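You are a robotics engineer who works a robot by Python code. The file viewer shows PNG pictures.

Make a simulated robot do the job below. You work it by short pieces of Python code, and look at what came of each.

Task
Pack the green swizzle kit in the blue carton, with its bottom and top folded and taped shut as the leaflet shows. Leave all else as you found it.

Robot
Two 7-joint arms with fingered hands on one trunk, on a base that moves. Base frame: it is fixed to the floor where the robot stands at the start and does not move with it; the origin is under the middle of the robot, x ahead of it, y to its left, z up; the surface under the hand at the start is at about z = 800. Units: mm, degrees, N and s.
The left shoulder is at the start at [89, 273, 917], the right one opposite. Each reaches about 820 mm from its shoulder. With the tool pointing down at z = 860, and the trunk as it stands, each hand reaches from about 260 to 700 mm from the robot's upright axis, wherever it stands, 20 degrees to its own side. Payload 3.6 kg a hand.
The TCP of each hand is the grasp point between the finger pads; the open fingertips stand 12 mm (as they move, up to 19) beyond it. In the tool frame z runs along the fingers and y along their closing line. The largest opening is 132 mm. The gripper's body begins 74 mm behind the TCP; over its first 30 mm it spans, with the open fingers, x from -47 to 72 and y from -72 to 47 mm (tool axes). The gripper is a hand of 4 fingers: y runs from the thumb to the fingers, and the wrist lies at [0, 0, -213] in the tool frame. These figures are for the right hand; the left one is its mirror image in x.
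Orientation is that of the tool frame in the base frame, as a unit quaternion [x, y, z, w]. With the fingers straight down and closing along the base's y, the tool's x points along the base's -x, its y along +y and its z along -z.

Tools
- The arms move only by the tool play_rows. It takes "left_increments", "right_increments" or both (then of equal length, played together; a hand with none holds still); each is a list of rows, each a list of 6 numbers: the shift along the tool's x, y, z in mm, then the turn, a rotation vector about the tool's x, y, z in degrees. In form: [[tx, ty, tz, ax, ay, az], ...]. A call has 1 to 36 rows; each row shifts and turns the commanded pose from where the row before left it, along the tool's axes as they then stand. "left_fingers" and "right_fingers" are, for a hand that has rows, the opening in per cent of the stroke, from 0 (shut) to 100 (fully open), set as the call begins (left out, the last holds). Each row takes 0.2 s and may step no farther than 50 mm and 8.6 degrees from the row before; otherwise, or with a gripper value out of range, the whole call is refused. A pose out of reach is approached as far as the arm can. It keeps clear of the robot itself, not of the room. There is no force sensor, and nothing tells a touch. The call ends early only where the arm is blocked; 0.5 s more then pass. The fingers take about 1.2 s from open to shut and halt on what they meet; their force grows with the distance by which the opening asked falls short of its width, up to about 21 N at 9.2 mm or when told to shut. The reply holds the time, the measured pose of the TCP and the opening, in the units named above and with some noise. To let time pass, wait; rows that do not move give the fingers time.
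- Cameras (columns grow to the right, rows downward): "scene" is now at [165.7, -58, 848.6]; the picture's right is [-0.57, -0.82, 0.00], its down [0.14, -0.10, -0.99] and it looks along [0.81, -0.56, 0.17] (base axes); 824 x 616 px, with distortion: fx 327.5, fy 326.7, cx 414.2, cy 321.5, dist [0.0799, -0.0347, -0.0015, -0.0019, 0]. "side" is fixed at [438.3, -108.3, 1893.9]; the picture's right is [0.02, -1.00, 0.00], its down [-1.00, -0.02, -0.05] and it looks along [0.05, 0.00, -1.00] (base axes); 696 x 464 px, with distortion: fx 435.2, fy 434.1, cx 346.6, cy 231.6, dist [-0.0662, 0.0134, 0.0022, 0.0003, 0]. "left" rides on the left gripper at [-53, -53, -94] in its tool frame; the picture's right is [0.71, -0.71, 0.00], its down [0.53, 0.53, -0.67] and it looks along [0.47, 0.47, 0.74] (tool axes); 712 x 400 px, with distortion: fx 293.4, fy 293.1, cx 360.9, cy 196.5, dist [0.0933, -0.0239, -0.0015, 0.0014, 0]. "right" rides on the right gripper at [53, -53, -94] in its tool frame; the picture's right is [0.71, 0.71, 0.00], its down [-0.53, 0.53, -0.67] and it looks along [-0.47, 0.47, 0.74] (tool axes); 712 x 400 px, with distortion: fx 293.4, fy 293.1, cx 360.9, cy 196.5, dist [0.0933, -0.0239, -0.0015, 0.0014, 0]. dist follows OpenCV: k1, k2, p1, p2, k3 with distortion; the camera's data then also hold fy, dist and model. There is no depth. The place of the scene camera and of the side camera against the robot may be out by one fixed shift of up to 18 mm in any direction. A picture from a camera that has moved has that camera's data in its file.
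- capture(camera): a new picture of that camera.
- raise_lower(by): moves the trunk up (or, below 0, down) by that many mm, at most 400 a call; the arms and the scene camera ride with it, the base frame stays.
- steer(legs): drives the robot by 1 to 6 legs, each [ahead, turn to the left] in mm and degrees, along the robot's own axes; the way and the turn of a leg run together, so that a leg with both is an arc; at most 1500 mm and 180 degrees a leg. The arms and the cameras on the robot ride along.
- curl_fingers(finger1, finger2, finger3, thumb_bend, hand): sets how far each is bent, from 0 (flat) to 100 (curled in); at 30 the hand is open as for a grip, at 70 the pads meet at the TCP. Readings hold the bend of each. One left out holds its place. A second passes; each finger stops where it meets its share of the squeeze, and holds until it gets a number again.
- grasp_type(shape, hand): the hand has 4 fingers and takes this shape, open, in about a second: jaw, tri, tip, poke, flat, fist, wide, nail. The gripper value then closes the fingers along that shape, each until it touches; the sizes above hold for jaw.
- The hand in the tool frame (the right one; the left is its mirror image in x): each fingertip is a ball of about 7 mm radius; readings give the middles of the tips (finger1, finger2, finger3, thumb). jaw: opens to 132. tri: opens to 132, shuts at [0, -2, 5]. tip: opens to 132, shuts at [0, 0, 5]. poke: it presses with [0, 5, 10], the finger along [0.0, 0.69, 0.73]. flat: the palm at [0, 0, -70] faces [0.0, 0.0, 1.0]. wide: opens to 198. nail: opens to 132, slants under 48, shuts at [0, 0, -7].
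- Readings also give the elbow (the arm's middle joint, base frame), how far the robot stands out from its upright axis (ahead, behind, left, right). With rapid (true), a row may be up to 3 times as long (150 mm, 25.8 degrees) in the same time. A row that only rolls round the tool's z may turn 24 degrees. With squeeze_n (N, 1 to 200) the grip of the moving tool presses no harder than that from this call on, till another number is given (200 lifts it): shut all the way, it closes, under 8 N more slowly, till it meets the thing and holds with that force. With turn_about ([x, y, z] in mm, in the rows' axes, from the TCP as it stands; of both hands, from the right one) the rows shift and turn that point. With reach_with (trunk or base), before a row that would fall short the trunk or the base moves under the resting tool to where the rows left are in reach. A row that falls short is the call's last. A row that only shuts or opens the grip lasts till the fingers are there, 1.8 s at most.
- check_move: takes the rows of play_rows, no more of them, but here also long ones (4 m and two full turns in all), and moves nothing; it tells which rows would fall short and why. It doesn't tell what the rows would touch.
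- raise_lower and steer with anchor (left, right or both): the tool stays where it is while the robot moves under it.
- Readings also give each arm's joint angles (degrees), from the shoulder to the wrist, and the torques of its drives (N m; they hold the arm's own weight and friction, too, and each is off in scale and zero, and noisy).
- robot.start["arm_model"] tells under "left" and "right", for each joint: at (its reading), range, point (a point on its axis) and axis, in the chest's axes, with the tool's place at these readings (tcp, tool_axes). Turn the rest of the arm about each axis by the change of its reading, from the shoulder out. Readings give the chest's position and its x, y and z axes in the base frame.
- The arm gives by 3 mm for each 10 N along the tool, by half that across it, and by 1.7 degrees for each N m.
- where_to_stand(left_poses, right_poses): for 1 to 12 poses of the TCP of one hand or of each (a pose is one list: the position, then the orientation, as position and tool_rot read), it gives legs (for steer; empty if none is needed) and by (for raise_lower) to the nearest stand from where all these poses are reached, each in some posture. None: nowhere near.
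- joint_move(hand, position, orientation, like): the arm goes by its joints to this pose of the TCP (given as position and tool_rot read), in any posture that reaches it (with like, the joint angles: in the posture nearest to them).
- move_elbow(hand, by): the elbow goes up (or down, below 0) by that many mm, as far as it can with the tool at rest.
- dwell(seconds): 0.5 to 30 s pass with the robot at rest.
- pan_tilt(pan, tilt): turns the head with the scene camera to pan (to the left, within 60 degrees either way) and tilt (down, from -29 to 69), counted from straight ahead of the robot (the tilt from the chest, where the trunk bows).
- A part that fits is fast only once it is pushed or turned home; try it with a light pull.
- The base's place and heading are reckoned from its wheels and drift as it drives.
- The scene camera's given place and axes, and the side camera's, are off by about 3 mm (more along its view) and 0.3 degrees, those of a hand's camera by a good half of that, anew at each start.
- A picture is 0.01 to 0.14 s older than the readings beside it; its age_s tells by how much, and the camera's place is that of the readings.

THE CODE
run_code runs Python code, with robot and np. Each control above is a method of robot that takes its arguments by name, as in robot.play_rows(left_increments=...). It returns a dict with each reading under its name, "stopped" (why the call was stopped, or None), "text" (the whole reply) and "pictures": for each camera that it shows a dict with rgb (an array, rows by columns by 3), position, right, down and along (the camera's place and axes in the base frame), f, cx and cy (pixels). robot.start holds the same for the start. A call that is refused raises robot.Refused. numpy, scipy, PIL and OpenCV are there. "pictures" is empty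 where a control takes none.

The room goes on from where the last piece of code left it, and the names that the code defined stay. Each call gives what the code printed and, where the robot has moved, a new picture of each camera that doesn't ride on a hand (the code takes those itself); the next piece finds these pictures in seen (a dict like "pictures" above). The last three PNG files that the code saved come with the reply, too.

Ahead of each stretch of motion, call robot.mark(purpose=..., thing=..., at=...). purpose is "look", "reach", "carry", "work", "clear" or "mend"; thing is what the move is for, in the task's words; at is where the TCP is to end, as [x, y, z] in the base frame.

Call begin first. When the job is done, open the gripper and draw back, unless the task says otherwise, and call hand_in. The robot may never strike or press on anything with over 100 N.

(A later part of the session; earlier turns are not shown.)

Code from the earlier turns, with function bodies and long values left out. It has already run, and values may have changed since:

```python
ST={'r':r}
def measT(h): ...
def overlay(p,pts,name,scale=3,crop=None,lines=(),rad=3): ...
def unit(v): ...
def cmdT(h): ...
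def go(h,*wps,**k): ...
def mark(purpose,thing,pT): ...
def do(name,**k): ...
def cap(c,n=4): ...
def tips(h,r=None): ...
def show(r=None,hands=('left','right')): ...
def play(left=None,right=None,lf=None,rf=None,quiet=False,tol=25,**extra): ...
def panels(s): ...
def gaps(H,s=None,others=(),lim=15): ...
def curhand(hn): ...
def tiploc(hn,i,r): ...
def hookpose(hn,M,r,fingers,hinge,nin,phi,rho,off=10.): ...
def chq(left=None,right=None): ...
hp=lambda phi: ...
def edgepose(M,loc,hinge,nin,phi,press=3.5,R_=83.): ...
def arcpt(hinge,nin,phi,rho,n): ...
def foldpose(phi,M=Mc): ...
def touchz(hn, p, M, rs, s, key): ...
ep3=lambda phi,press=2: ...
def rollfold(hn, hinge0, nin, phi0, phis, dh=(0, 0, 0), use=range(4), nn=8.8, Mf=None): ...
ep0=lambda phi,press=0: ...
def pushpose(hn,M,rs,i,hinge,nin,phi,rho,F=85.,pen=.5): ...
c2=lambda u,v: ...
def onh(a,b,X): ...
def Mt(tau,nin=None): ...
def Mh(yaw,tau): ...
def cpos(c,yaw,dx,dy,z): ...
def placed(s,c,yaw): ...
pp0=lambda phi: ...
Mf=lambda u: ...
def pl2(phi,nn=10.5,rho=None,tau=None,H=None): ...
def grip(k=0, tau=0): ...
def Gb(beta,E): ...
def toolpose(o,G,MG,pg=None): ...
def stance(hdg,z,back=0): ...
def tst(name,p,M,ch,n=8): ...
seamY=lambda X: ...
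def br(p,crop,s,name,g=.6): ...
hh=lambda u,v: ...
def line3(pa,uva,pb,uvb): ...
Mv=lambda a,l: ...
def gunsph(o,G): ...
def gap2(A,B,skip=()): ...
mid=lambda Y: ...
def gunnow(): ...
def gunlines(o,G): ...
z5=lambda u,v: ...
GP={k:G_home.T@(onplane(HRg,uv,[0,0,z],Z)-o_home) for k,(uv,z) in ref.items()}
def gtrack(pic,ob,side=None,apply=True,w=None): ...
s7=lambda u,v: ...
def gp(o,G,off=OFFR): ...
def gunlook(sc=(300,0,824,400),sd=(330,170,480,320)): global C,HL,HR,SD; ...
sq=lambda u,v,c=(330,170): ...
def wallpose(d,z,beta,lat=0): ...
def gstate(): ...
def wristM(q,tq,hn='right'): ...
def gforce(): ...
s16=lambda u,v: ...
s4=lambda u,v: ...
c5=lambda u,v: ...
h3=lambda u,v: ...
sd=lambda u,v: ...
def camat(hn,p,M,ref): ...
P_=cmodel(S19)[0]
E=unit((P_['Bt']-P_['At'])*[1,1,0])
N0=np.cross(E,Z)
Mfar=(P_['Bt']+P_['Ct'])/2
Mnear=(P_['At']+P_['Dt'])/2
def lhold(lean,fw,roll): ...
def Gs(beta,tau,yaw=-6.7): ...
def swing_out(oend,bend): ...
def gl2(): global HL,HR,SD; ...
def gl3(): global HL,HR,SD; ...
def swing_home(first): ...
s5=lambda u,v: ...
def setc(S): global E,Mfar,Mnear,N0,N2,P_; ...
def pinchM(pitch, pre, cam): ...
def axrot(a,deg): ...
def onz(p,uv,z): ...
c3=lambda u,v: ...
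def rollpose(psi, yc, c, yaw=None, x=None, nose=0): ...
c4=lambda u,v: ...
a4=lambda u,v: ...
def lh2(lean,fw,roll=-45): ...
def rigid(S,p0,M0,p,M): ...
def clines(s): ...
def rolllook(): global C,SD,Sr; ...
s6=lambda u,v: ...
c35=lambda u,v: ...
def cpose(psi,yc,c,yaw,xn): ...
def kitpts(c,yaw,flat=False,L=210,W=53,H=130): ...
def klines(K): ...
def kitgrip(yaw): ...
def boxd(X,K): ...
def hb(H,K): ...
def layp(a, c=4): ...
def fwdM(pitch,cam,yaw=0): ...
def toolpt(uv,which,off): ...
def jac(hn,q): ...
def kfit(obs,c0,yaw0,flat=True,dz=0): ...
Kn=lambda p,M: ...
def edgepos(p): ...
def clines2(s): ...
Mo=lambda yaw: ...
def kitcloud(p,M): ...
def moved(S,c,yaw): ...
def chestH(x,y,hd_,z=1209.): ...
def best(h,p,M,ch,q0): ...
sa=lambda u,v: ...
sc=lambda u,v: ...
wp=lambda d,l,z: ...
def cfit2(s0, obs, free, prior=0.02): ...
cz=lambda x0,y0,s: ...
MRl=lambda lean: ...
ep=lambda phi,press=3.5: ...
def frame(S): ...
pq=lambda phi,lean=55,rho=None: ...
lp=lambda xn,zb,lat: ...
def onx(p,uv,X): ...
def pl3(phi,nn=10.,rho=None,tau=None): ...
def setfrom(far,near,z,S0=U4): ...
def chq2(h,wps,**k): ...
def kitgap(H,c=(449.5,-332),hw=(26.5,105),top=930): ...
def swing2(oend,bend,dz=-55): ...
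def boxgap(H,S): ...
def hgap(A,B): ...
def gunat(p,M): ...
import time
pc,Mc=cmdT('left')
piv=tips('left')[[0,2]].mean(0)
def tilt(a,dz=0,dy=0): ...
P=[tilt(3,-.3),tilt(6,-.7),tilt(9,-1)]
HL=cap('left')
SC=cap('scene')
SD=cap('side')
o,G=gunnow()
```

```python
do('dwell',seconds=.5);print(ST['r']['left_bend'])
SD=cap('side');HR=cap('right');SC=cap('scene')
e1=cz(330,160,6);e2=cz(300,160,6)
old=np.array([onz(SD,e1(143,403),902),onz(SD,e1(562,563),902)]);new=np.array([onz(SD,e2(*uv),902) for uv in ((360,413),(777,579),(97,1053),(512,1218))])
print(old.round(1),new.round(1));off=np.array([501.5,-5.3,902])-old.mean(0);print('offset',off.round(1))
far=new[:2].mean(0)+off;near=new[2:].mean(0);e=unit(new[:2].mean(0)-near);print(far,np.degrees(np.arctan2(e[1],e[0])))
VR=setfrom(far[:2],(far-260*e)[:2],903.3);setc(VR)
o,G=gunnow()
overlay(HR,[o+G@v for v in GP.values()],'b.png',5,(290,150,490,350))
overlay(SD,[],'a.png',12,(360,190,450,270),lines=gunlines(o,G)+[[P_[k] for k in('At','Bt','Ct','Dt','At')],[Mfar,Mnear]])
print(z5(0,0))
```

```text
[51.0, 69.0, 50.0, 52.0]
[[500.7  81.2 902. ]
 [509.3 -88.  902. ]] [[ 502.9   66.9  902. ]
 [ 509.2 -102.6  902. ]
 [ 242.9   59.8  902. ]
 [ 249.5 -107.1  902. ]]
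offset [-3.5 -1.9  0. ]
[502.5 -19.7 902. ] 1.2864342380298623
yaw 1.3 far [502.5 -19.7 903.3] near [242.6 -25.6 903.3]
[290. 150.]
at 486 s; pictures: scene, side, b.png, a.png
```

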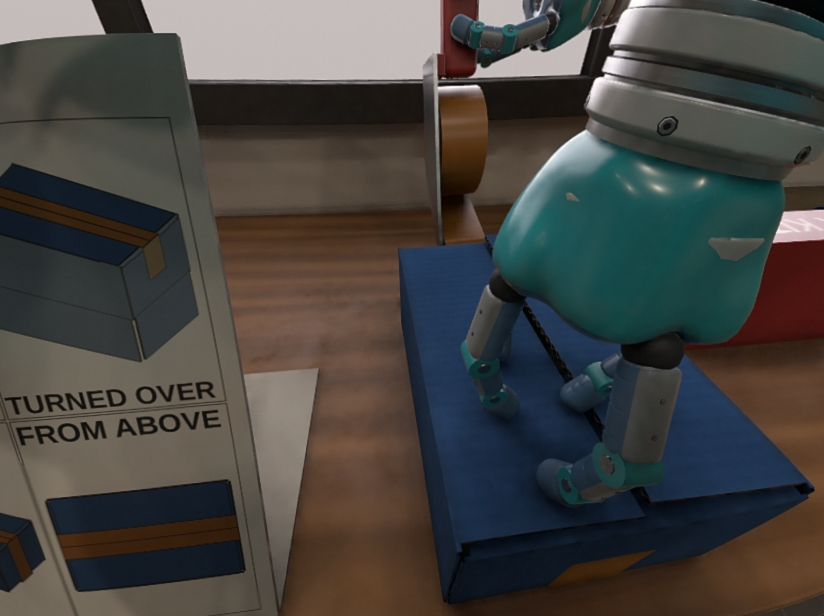

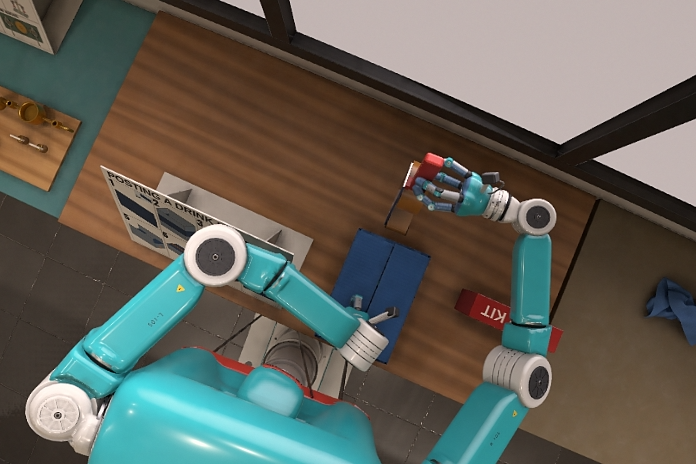

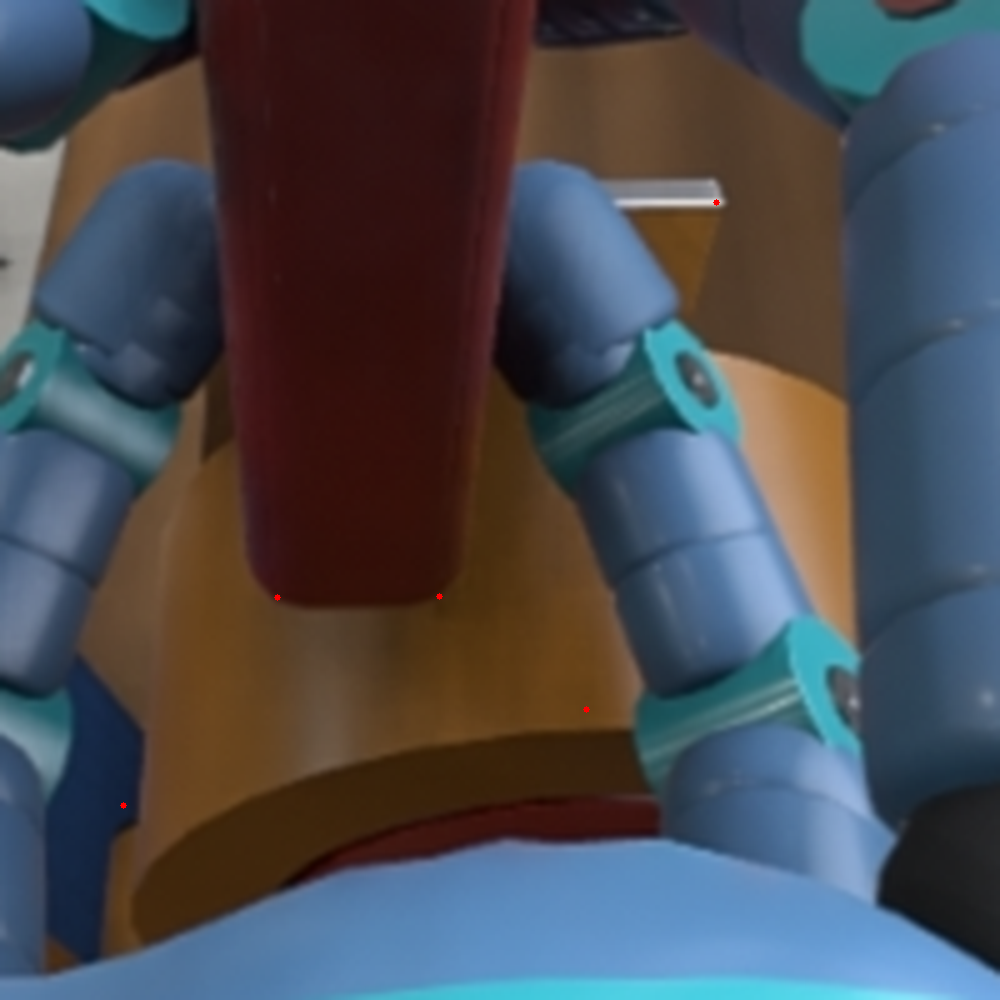

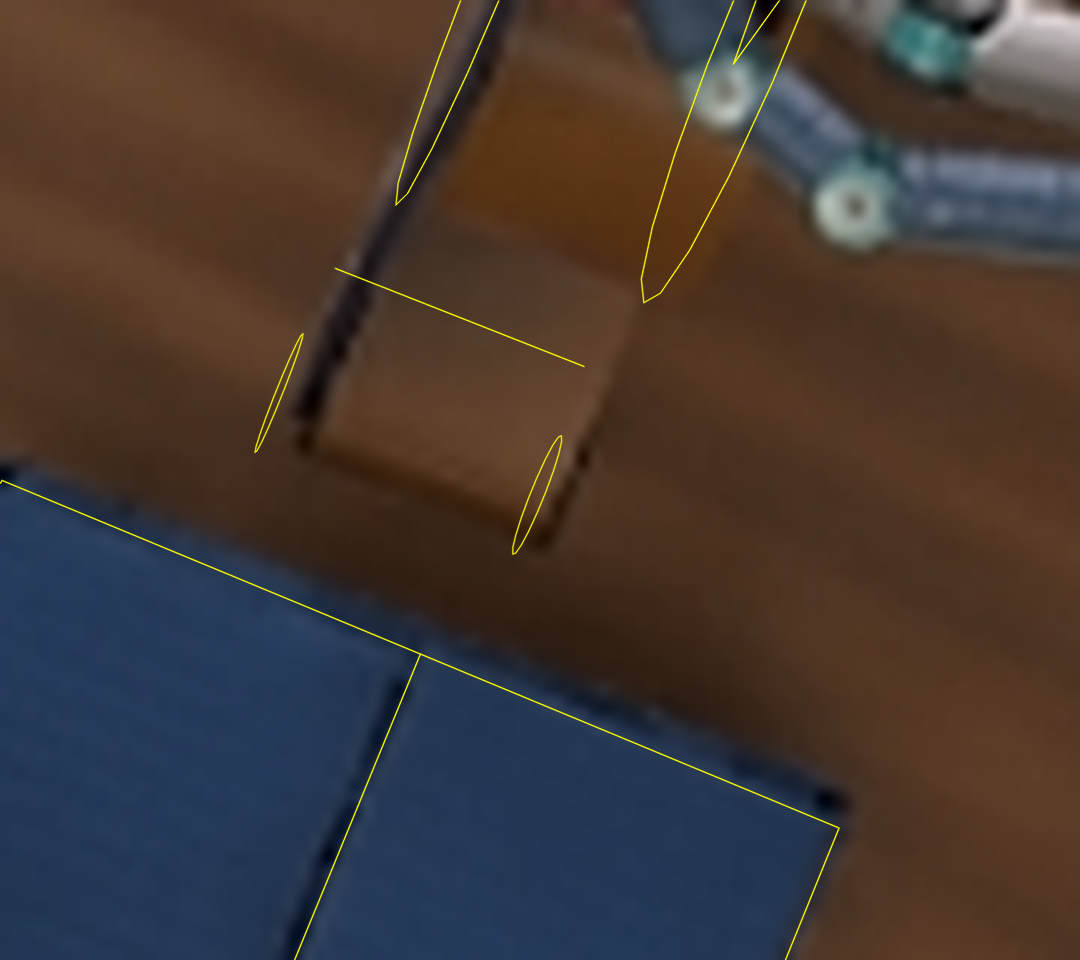

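```python
show(hands=['left'])
SDr=dict(SD);SDr['position']=np.array(SD['position'])+off
k_=cz(360,190,12)
o,G=gtrack(HR,dict(plate=z5(722,203),hl=z5(278,604),hr=z5(438,604),apex=z5(600,731)),side=[(SDr,[0,0,27],k_(322,390)),(SDr,[0,0,-27],k_(566,498))])
gstate();print('g3',G[:,2].round(3),'tilt',np.degrees(np.arcsin(G[2,2])).round(1))
Mfree=wristM(ST['r']['right_joint angles'],ST['r']['right_joint torques']);print(Mfree)
overlay(SDr,[],'a.png',12,(360,190,450,270),lines=gunlines(o,G)+[[P_[k] for k in('At','Bt','Ct','Dt','At')],[Mfar,Mnear]])
overlay(SC,[],'c.png',4,(370,20,640,300),lines=gunlines(o,G))
ztop=904.8
for W in ([wallpose(24,851,116)],[wallpose(24,851,116),wallpose(8,853,123),wallpose(-2,856,128)]):
    P=go('right',*W,step=12,rstep=3,blend=5);print(len(P),chq(right=P))
```

```text
t 486.2 stopped None []
left T [302.6  14.2 918.1] x [-1.0, -0.04, 0.0] y [-0.04, 0.99, 0.15] z [-0.01, 0.15, -0.99] w 34.1 fingers [51.0, 69.0, 50.0, 52.0]
   err [ 0.  -1.8  8. ] [-1.4  0.   0. ] q [92.3, -2.1, -87.2, 89.6, -91.5, 84.2, 17.4] elb [ 348.8  256.1 1203.9] leaf 124 tq [6.66, 1.24, -0.83, -0.17, -0.19, -0.41, 0.07]
chest [  39.3   88.4 1210.7] heading 4.1
in hand rot [1.1 4.4 0.6] shift [0.8 2.1 0.4] res [ 0.4  0.5 -1.1  0.5  0.6  0.3 -0.1 -1.2 -0.7  0.2  0.7 -0.5]
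roller far 37.7 near 297.7 lat -7.2 z 879.1 beta 110.8 tq [17.27, 6.47, 5.93, 3.72, 1.45, 0.19, -0.03]
g3 [-0.  1. -0.] tilt -1.2
[ 1.6  0.1 -0. ]
5 every row is in reach
9 every row is in reach
at 486 s; pictures: scene, side, a.png, c.png
```

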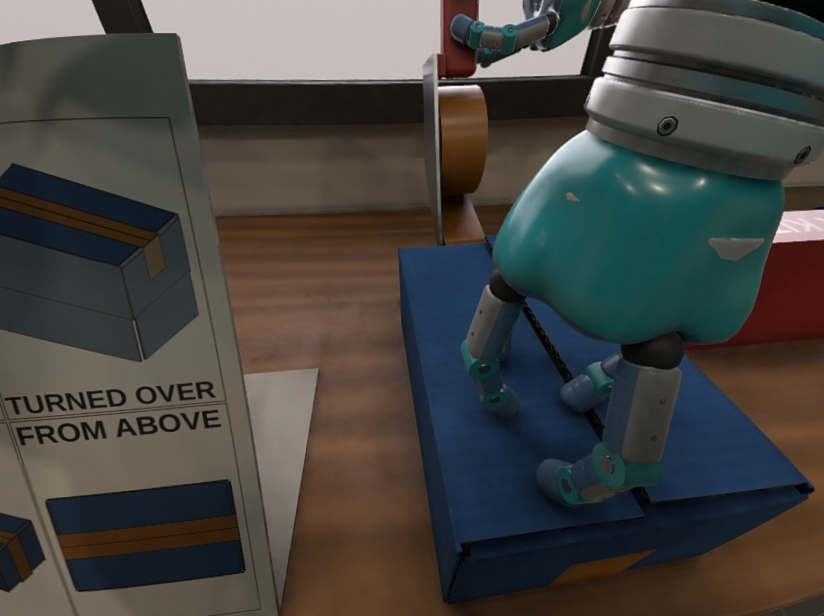

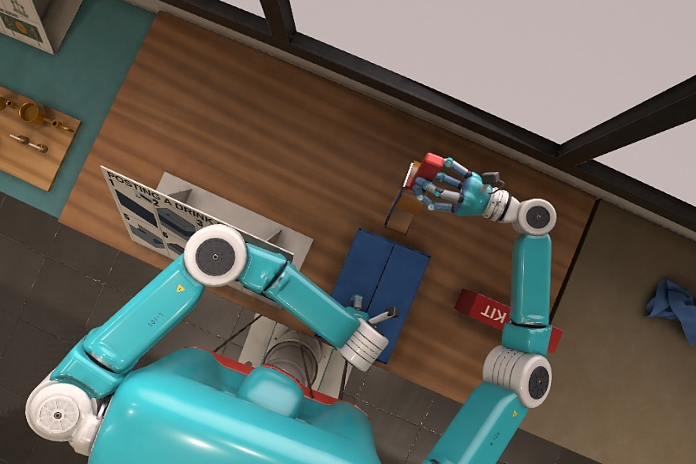

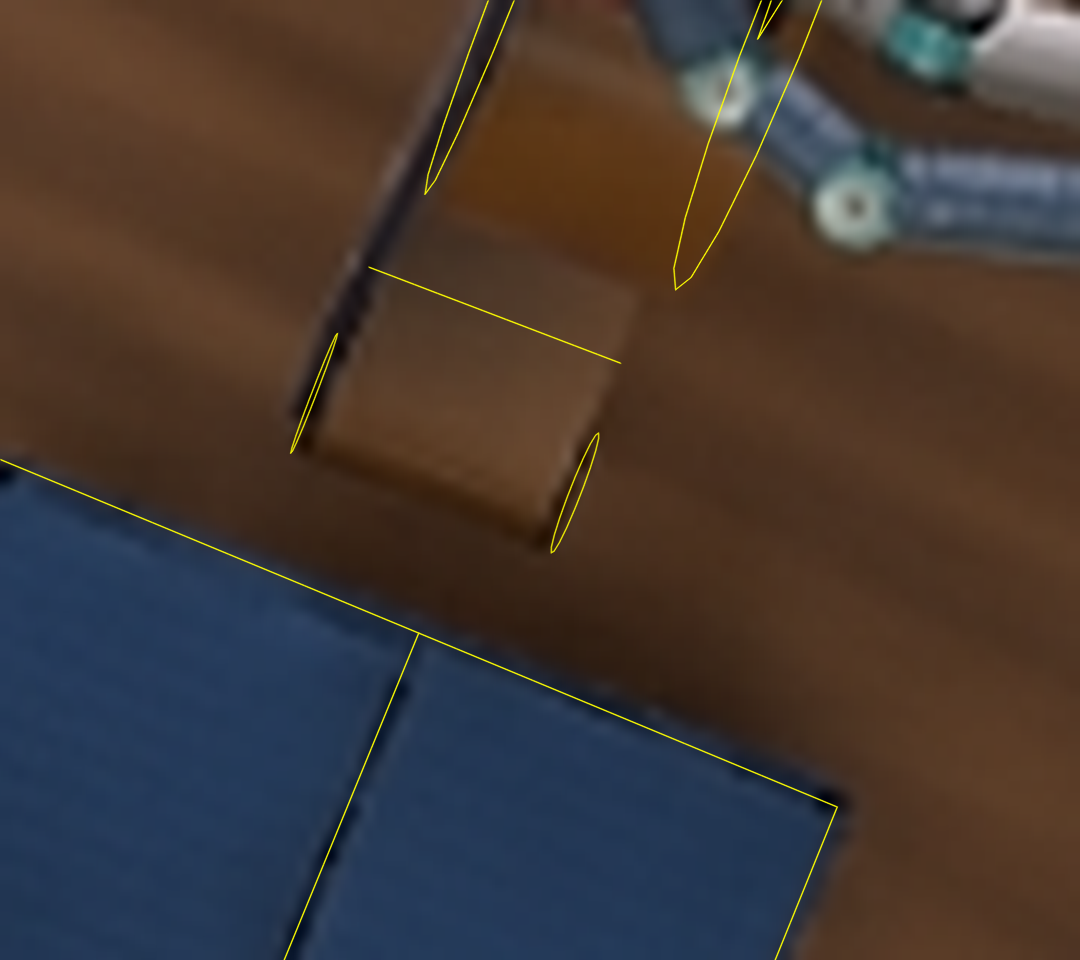

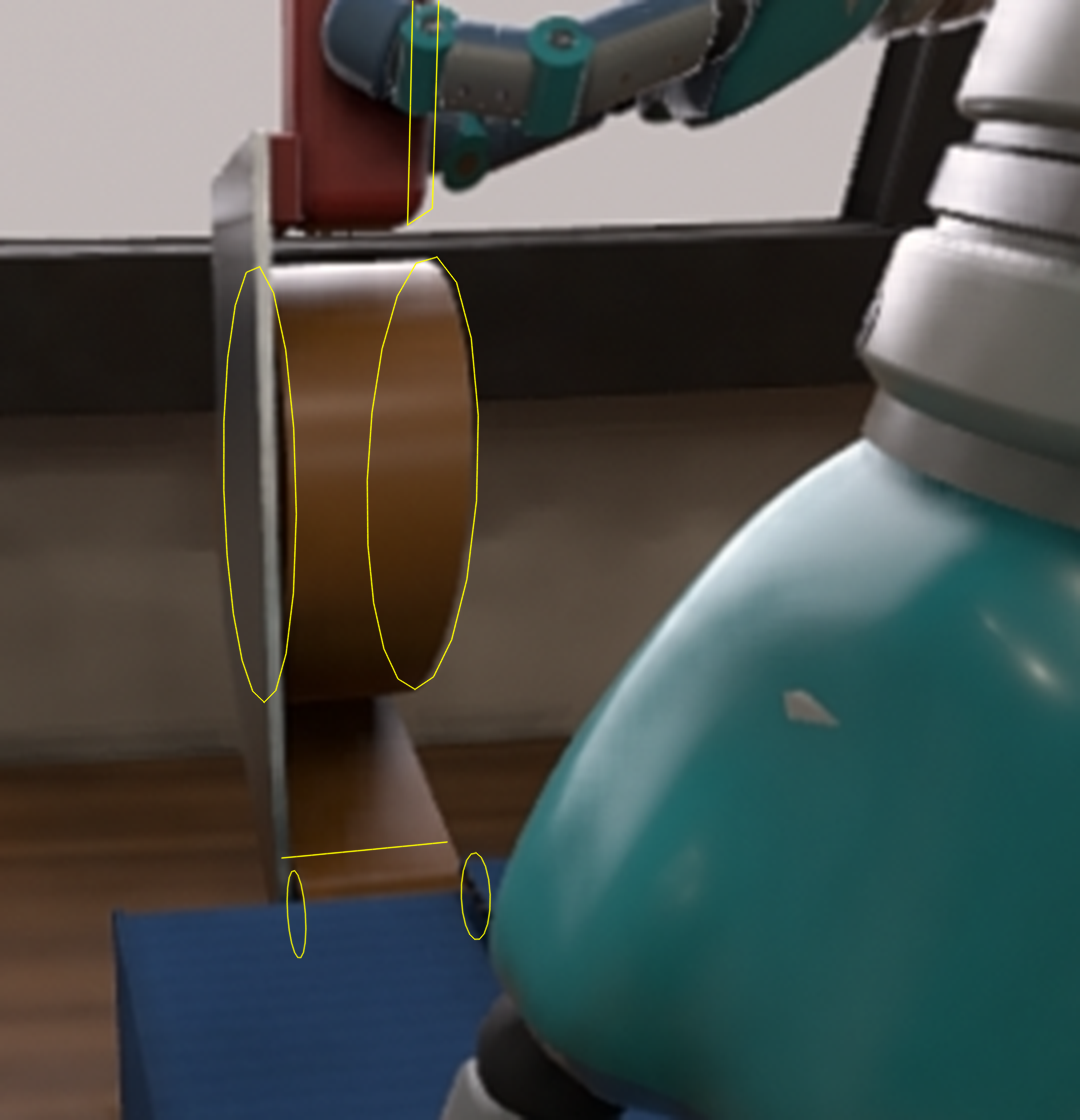

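```python
P=go('right',wallpose(26,851,116),n=4)+[wallpose(17,850.5,119),wallpose(9,852,123),wallpose(2,855,126.5),wallpose(-2,857,128)]
assert chq(right=P).startswith('every')
mark('work','tape on the far end wall',P[-1][0]);play(right=P);gstate();gforce()
HR=cap('right');SD=cap('side');SDr=dict(SD);SDr['position']=np.array(SD['position'])+off;o,G=gunnow()
overlay(HR,[o+G@v for v in GP.values()],'b.png',5,(290,150,490,350))
overlay(SDr,[],'a.png',12,(360,190,450,270),lines=gunlines(o,G)+[[P_[k] for k in('At','Bt','Ct','Dt','At')],[Mfar,Mnear]])
```

```text
t 488.3 stopped None []
right T [ 642.6  -15.  1020.5] x [0.96, 0.07, 0.28] y [0.28, -0.06, -0.96] z [-0.05, 1.0, -0.08] w 30.0 jaw [62.0, 61.0, 63.0, 61.0]
   err [2.  0.9 3. ] [ 0.2 -2.5 -0.2] q [56.8, 30.5, -37.4, 37.1, 141.5, -79.9, 67.1] elb [ 367.5 -266.1 1092. ] leaf 356 tq [14.45, 5.04, 3.17, 4.39, 1.25, -1.61, 1.13]
chest [  39.3   88.9 1211.4] heading 4.1
roller far 7.2 near 267.2 lat -1.8 z 854.0 beta 125.5 tq [14.45, 5.04, 3.17, 4.39, 1.25, -1.61, 1.13]
force on gun: along 6.9 up 1.4 rest [ 0.  -0.1  0. ]
at 488 s; pictures: scene, side, b.png, a.png
```

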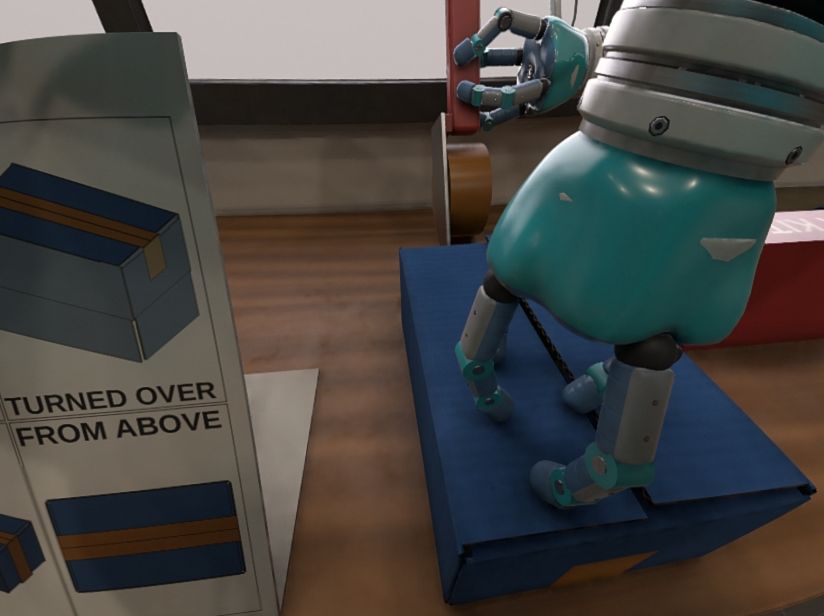

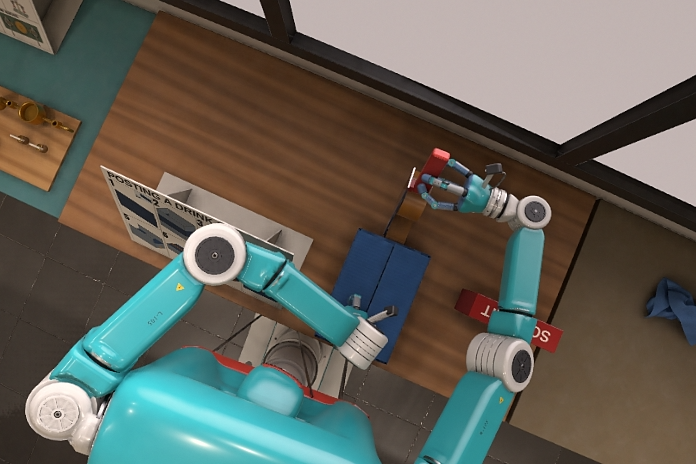

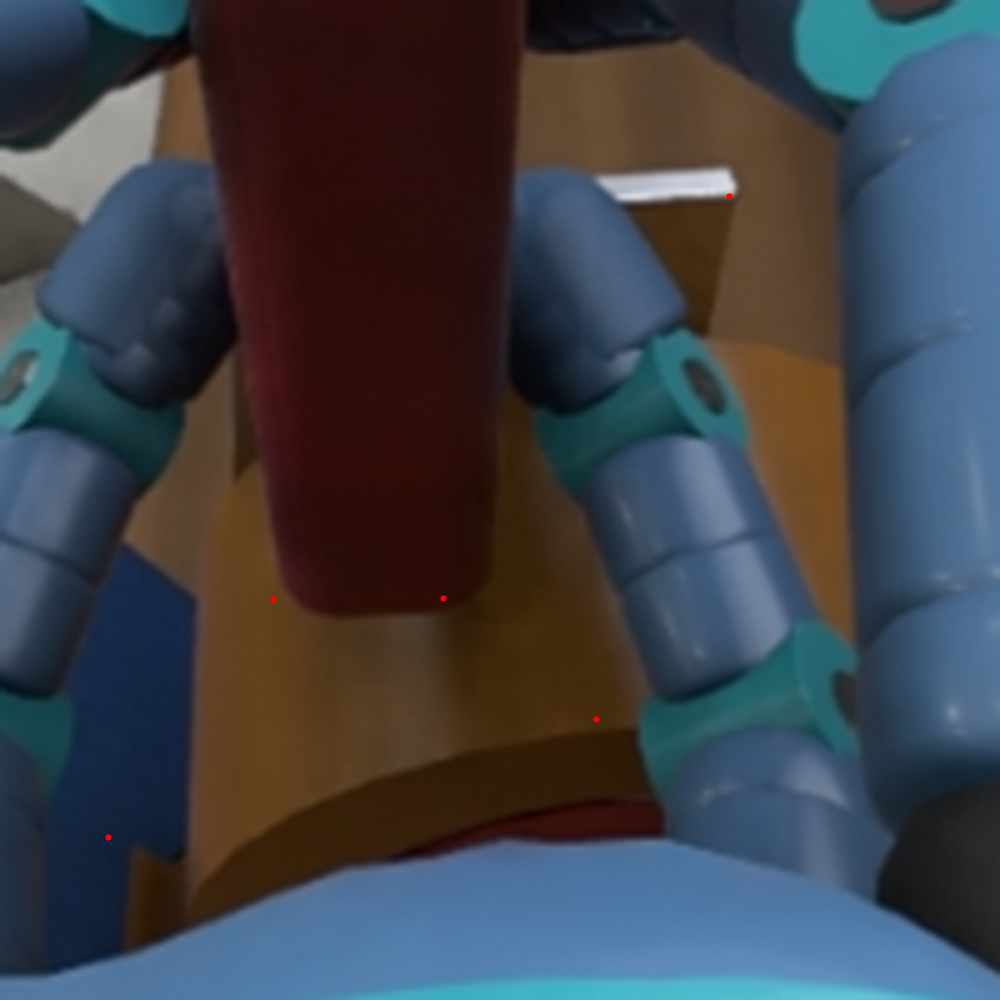

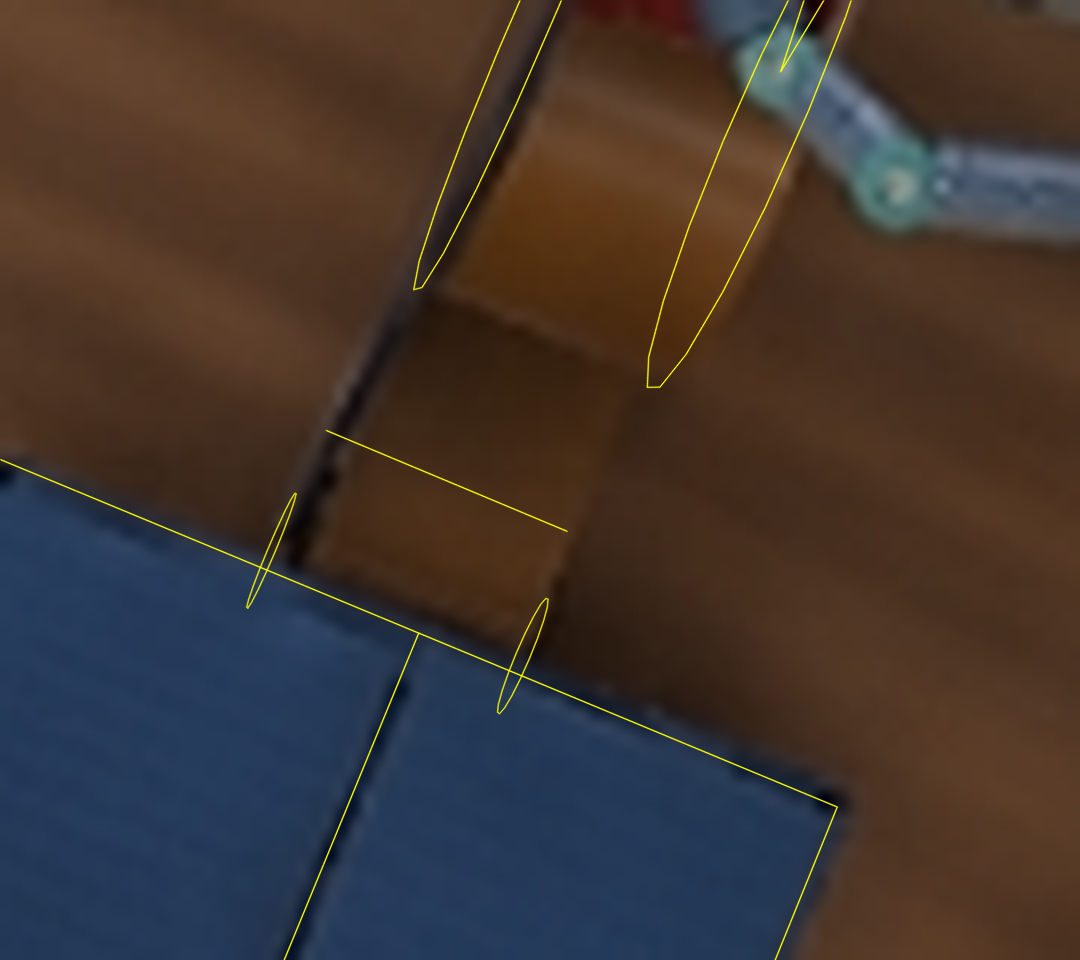

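```python
o,G=gtrack(HR,dict(plate=z5(734,196),hl=z5(312,614),hr=z5(470,608),apex=z5(640,730)),apply=False)
print('true roller',((o-Mfar)@E).round(1),((o-Mfar)@N0).round(1),o[2].round(1),'below top',(ztop-o[2]).round(1))
```

```text
in hand rot [ 2.7  1.9 -1.8] shift [-0.7  3.1  1. ] res [ 0.5  0.2 -1.5  0.8  0.9  0.2 -0.1 -1.2]
true roller 14.2 7.4 847.0 below top 57.8
at 488 s; pictures: none, as the robot has not moved
```

```python
P=[wallpose(-2,z,128,-1) for z in (861,868,877,886,895,902,906)]
assert chq(right=P).startswith('every')
mark('work','tape on the far end wall',P[-1][0]);play(right=P);gstate();gforce()
HR=cap('right');SD=cap('side');SDr=dict(SD);SDr['position']=np.array(SD['position'])+off;o,G=gunnow();SC=cap('scene')
overlay(HR,[o+G@v for v in GP.values()],'b.png',5,(290,150,490,350))
overlay(SDr,[],'a.png',12,(360,190,450,270),lines=gunlines(o,G)+[[P_[k] for k in('At','Bt','Ct','Dt','At')],[Mfar,Mnear]])
br(SC,(380,120,600,330),5,'c.png')
```

```text
t 490.2 stopped None []
right T [ 642.4  -15.  1066.3] x [0.96, 0.07, 0.28] y [0.28, -0.06, -0.96] z [-0.05, 1.0, -0.08] w 30.0 jaw [62.0, 61.0, 63.0, 61.0]
   err [ 1.8 -0.1 -0.2] [ 0.2 -2.4 -0.1] q [57.1, 34.6, -35.9, 46.8, 140.9, -76.3, 74.9] elb [ 367.2 -286.4 1101.4] leaf 353 tq [16.48, 5.43, 4.39, 4.53, 1.92, -1.24, 1.14]
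chest [  39.4   88.8 1211.4] heading 4.1
roller far 6.8 near 266.8 lat -1.5 z 900.0 beta 125.6 tq [16.48, 5.43, 4.39, 4.53, 1.92, -1.24, 1.14]
force on gun: along 5.8 up -0.5 rest [ 0. -0.  0.]
at 490 s; pictures: scene, side, b.png, a.png, c.png
```

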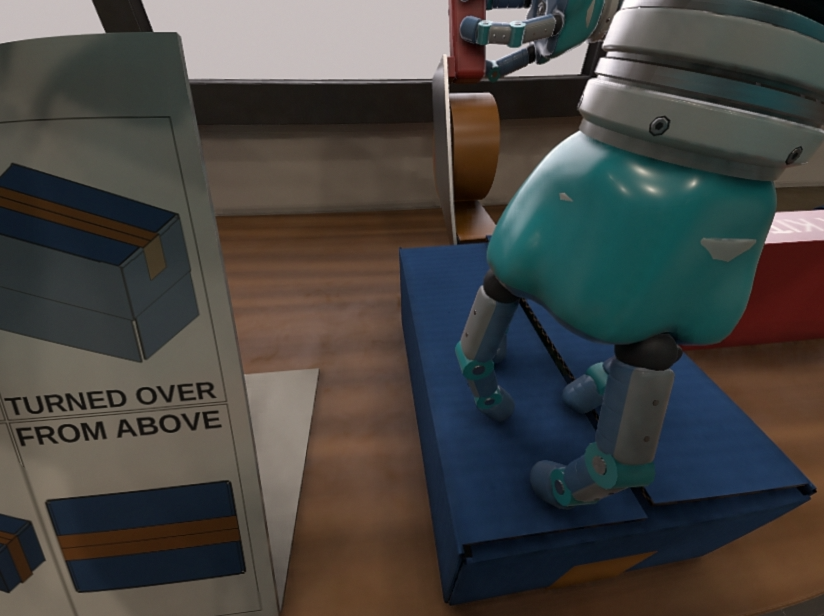

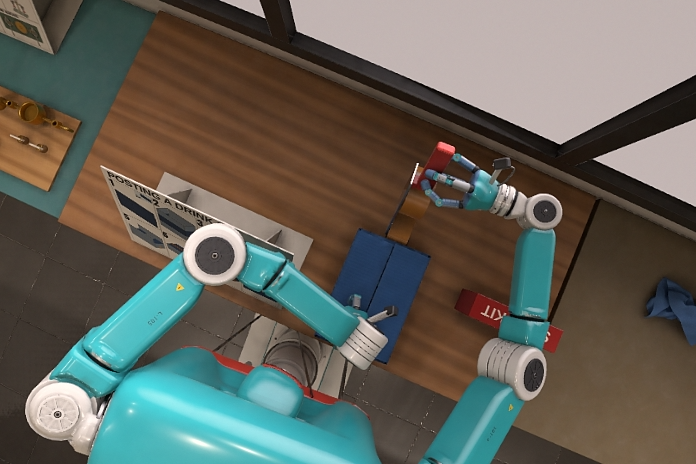

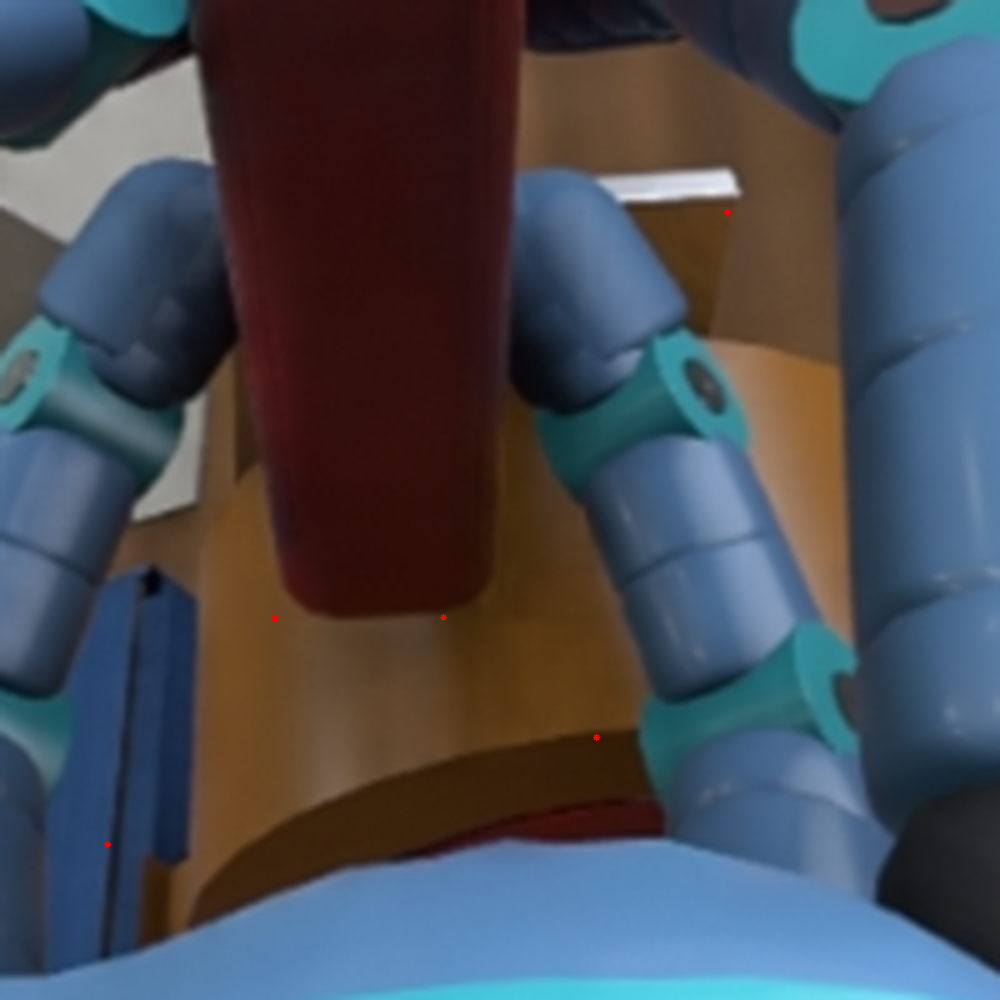

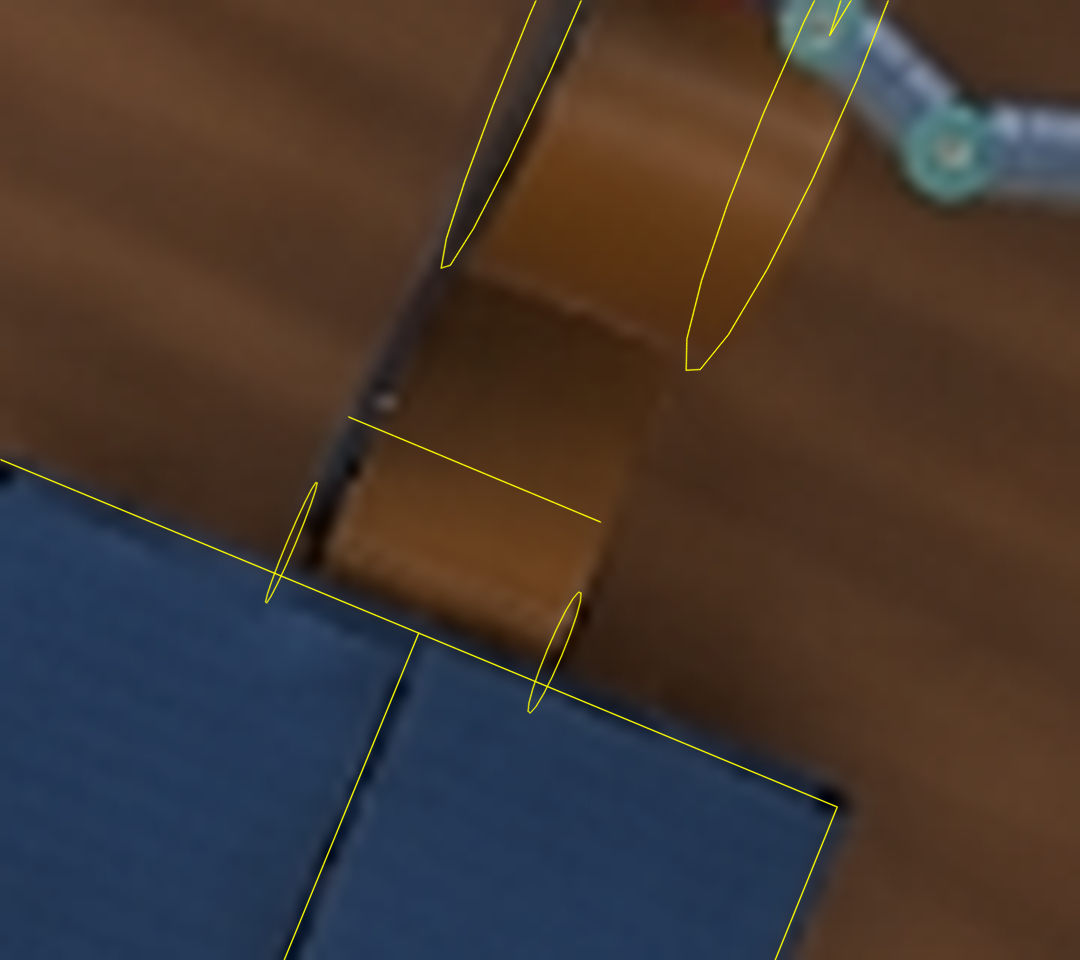

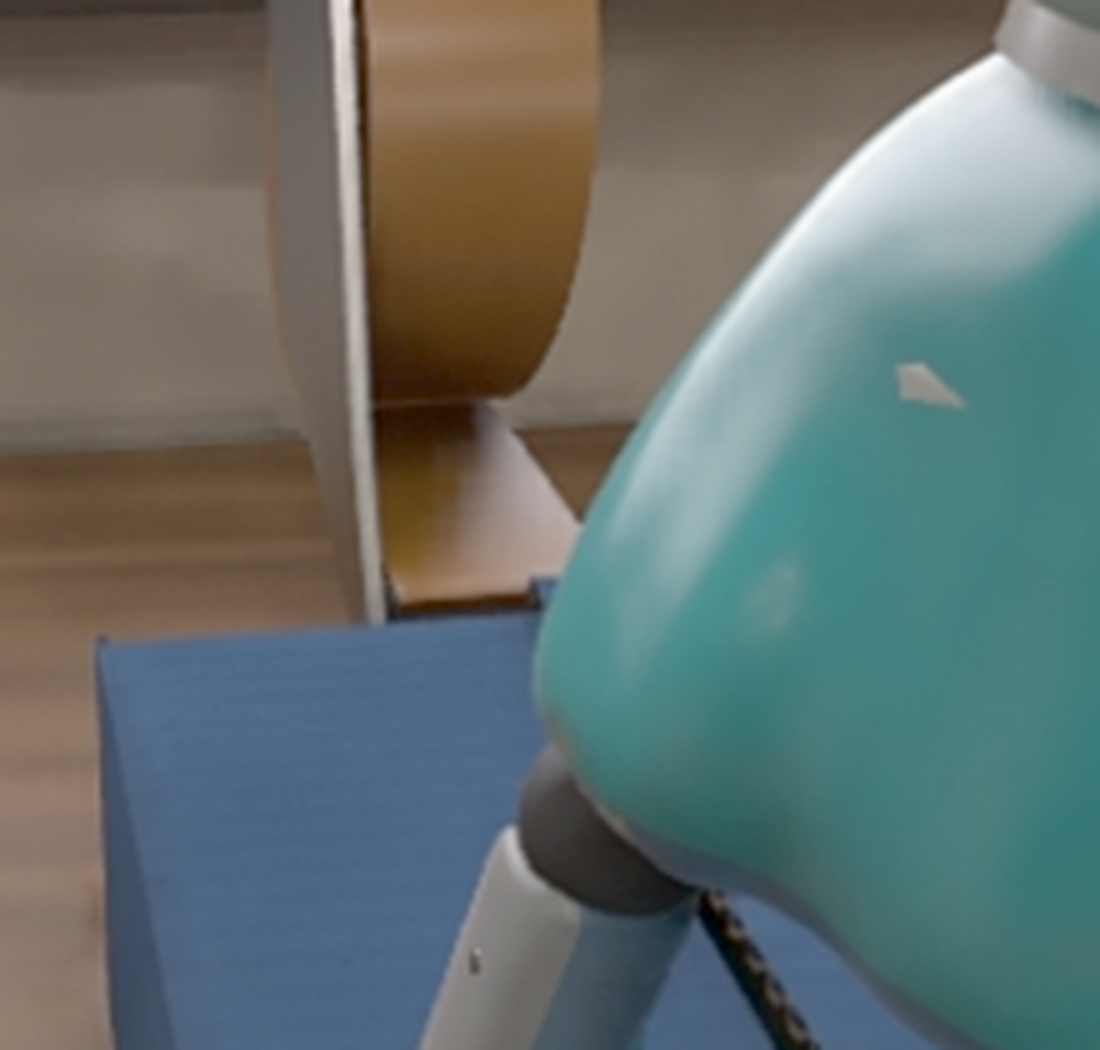

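```python
P=[wallpose(-2,910,128,-2),wallpose(-2,914,128,-2),wallpose(4,916,125,-2),wallpose(12,920,119,-2),wallpose(15,925,112,-2),wallpose(14,929,105,-2),wallpose(10,931,98,-2),wallpose(4,931,92,-2),wallpose(-2,929,89,-2)]
assert chq(right=P).startswith('every')
mark('work','tape over the far top edge',P[-1][0]);play(right=P);gstate();gforce()
HR=cap('right');SD=cap('side');SDr=dict(SD);SDr['position']=np.array(SD['position'])+off;o,G=gunnow();SC=cap('scene')
overlay(HR,[o+G@v for v in GP.values()],'b.png',5,(290,150,490,350))
overlay(SDr,[],'a.png',12,(360,190,450,270),lines=gunlines(o,G)+[[P_[k] for k in('At','Bt','Ct','Dt','At')],[Mfar,Mnear]])
overlay(SC,[],'c.png',5,(380,80,600,300),lines=gunlines(o,G))
```

```text
t 493.4 stopped None []
right T [ 506.6  -17.  1142.4] x [0.6, 0.07, 0.79] y [0.8, -0.05, -0.6] z [-0.0, 1.0, -0.08] w 30.0 jaw [62.0, 61.0, 63.0, 61.0]
   err [-1.7 -0.1  0.5] [ 0.  -0.   0.3] q [36.5, 50.8, -23.1, 102.4, 131.6, -54.0, 66.5] elb [ 279.8 -391.5 1074.8] leaf 287 tq [12.37, 7.38, 7.11, 3.42, 1.05, 0.86, -0.14]
chest [  39.4   89.4 1211.2] heading 4.1
roller far -3.7 near 256.3 lat -2.0 z 929.5 beta 89.0 tq [12.37, 7.38, 7.11, 3.42, 1.05, 0.86, -0.14]
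force on gun: along -0.3 up -0.4 rest [-0.   0.1 -0.1]
at 493 s; pictures: scene, side, b.png, a.png, c.png
```

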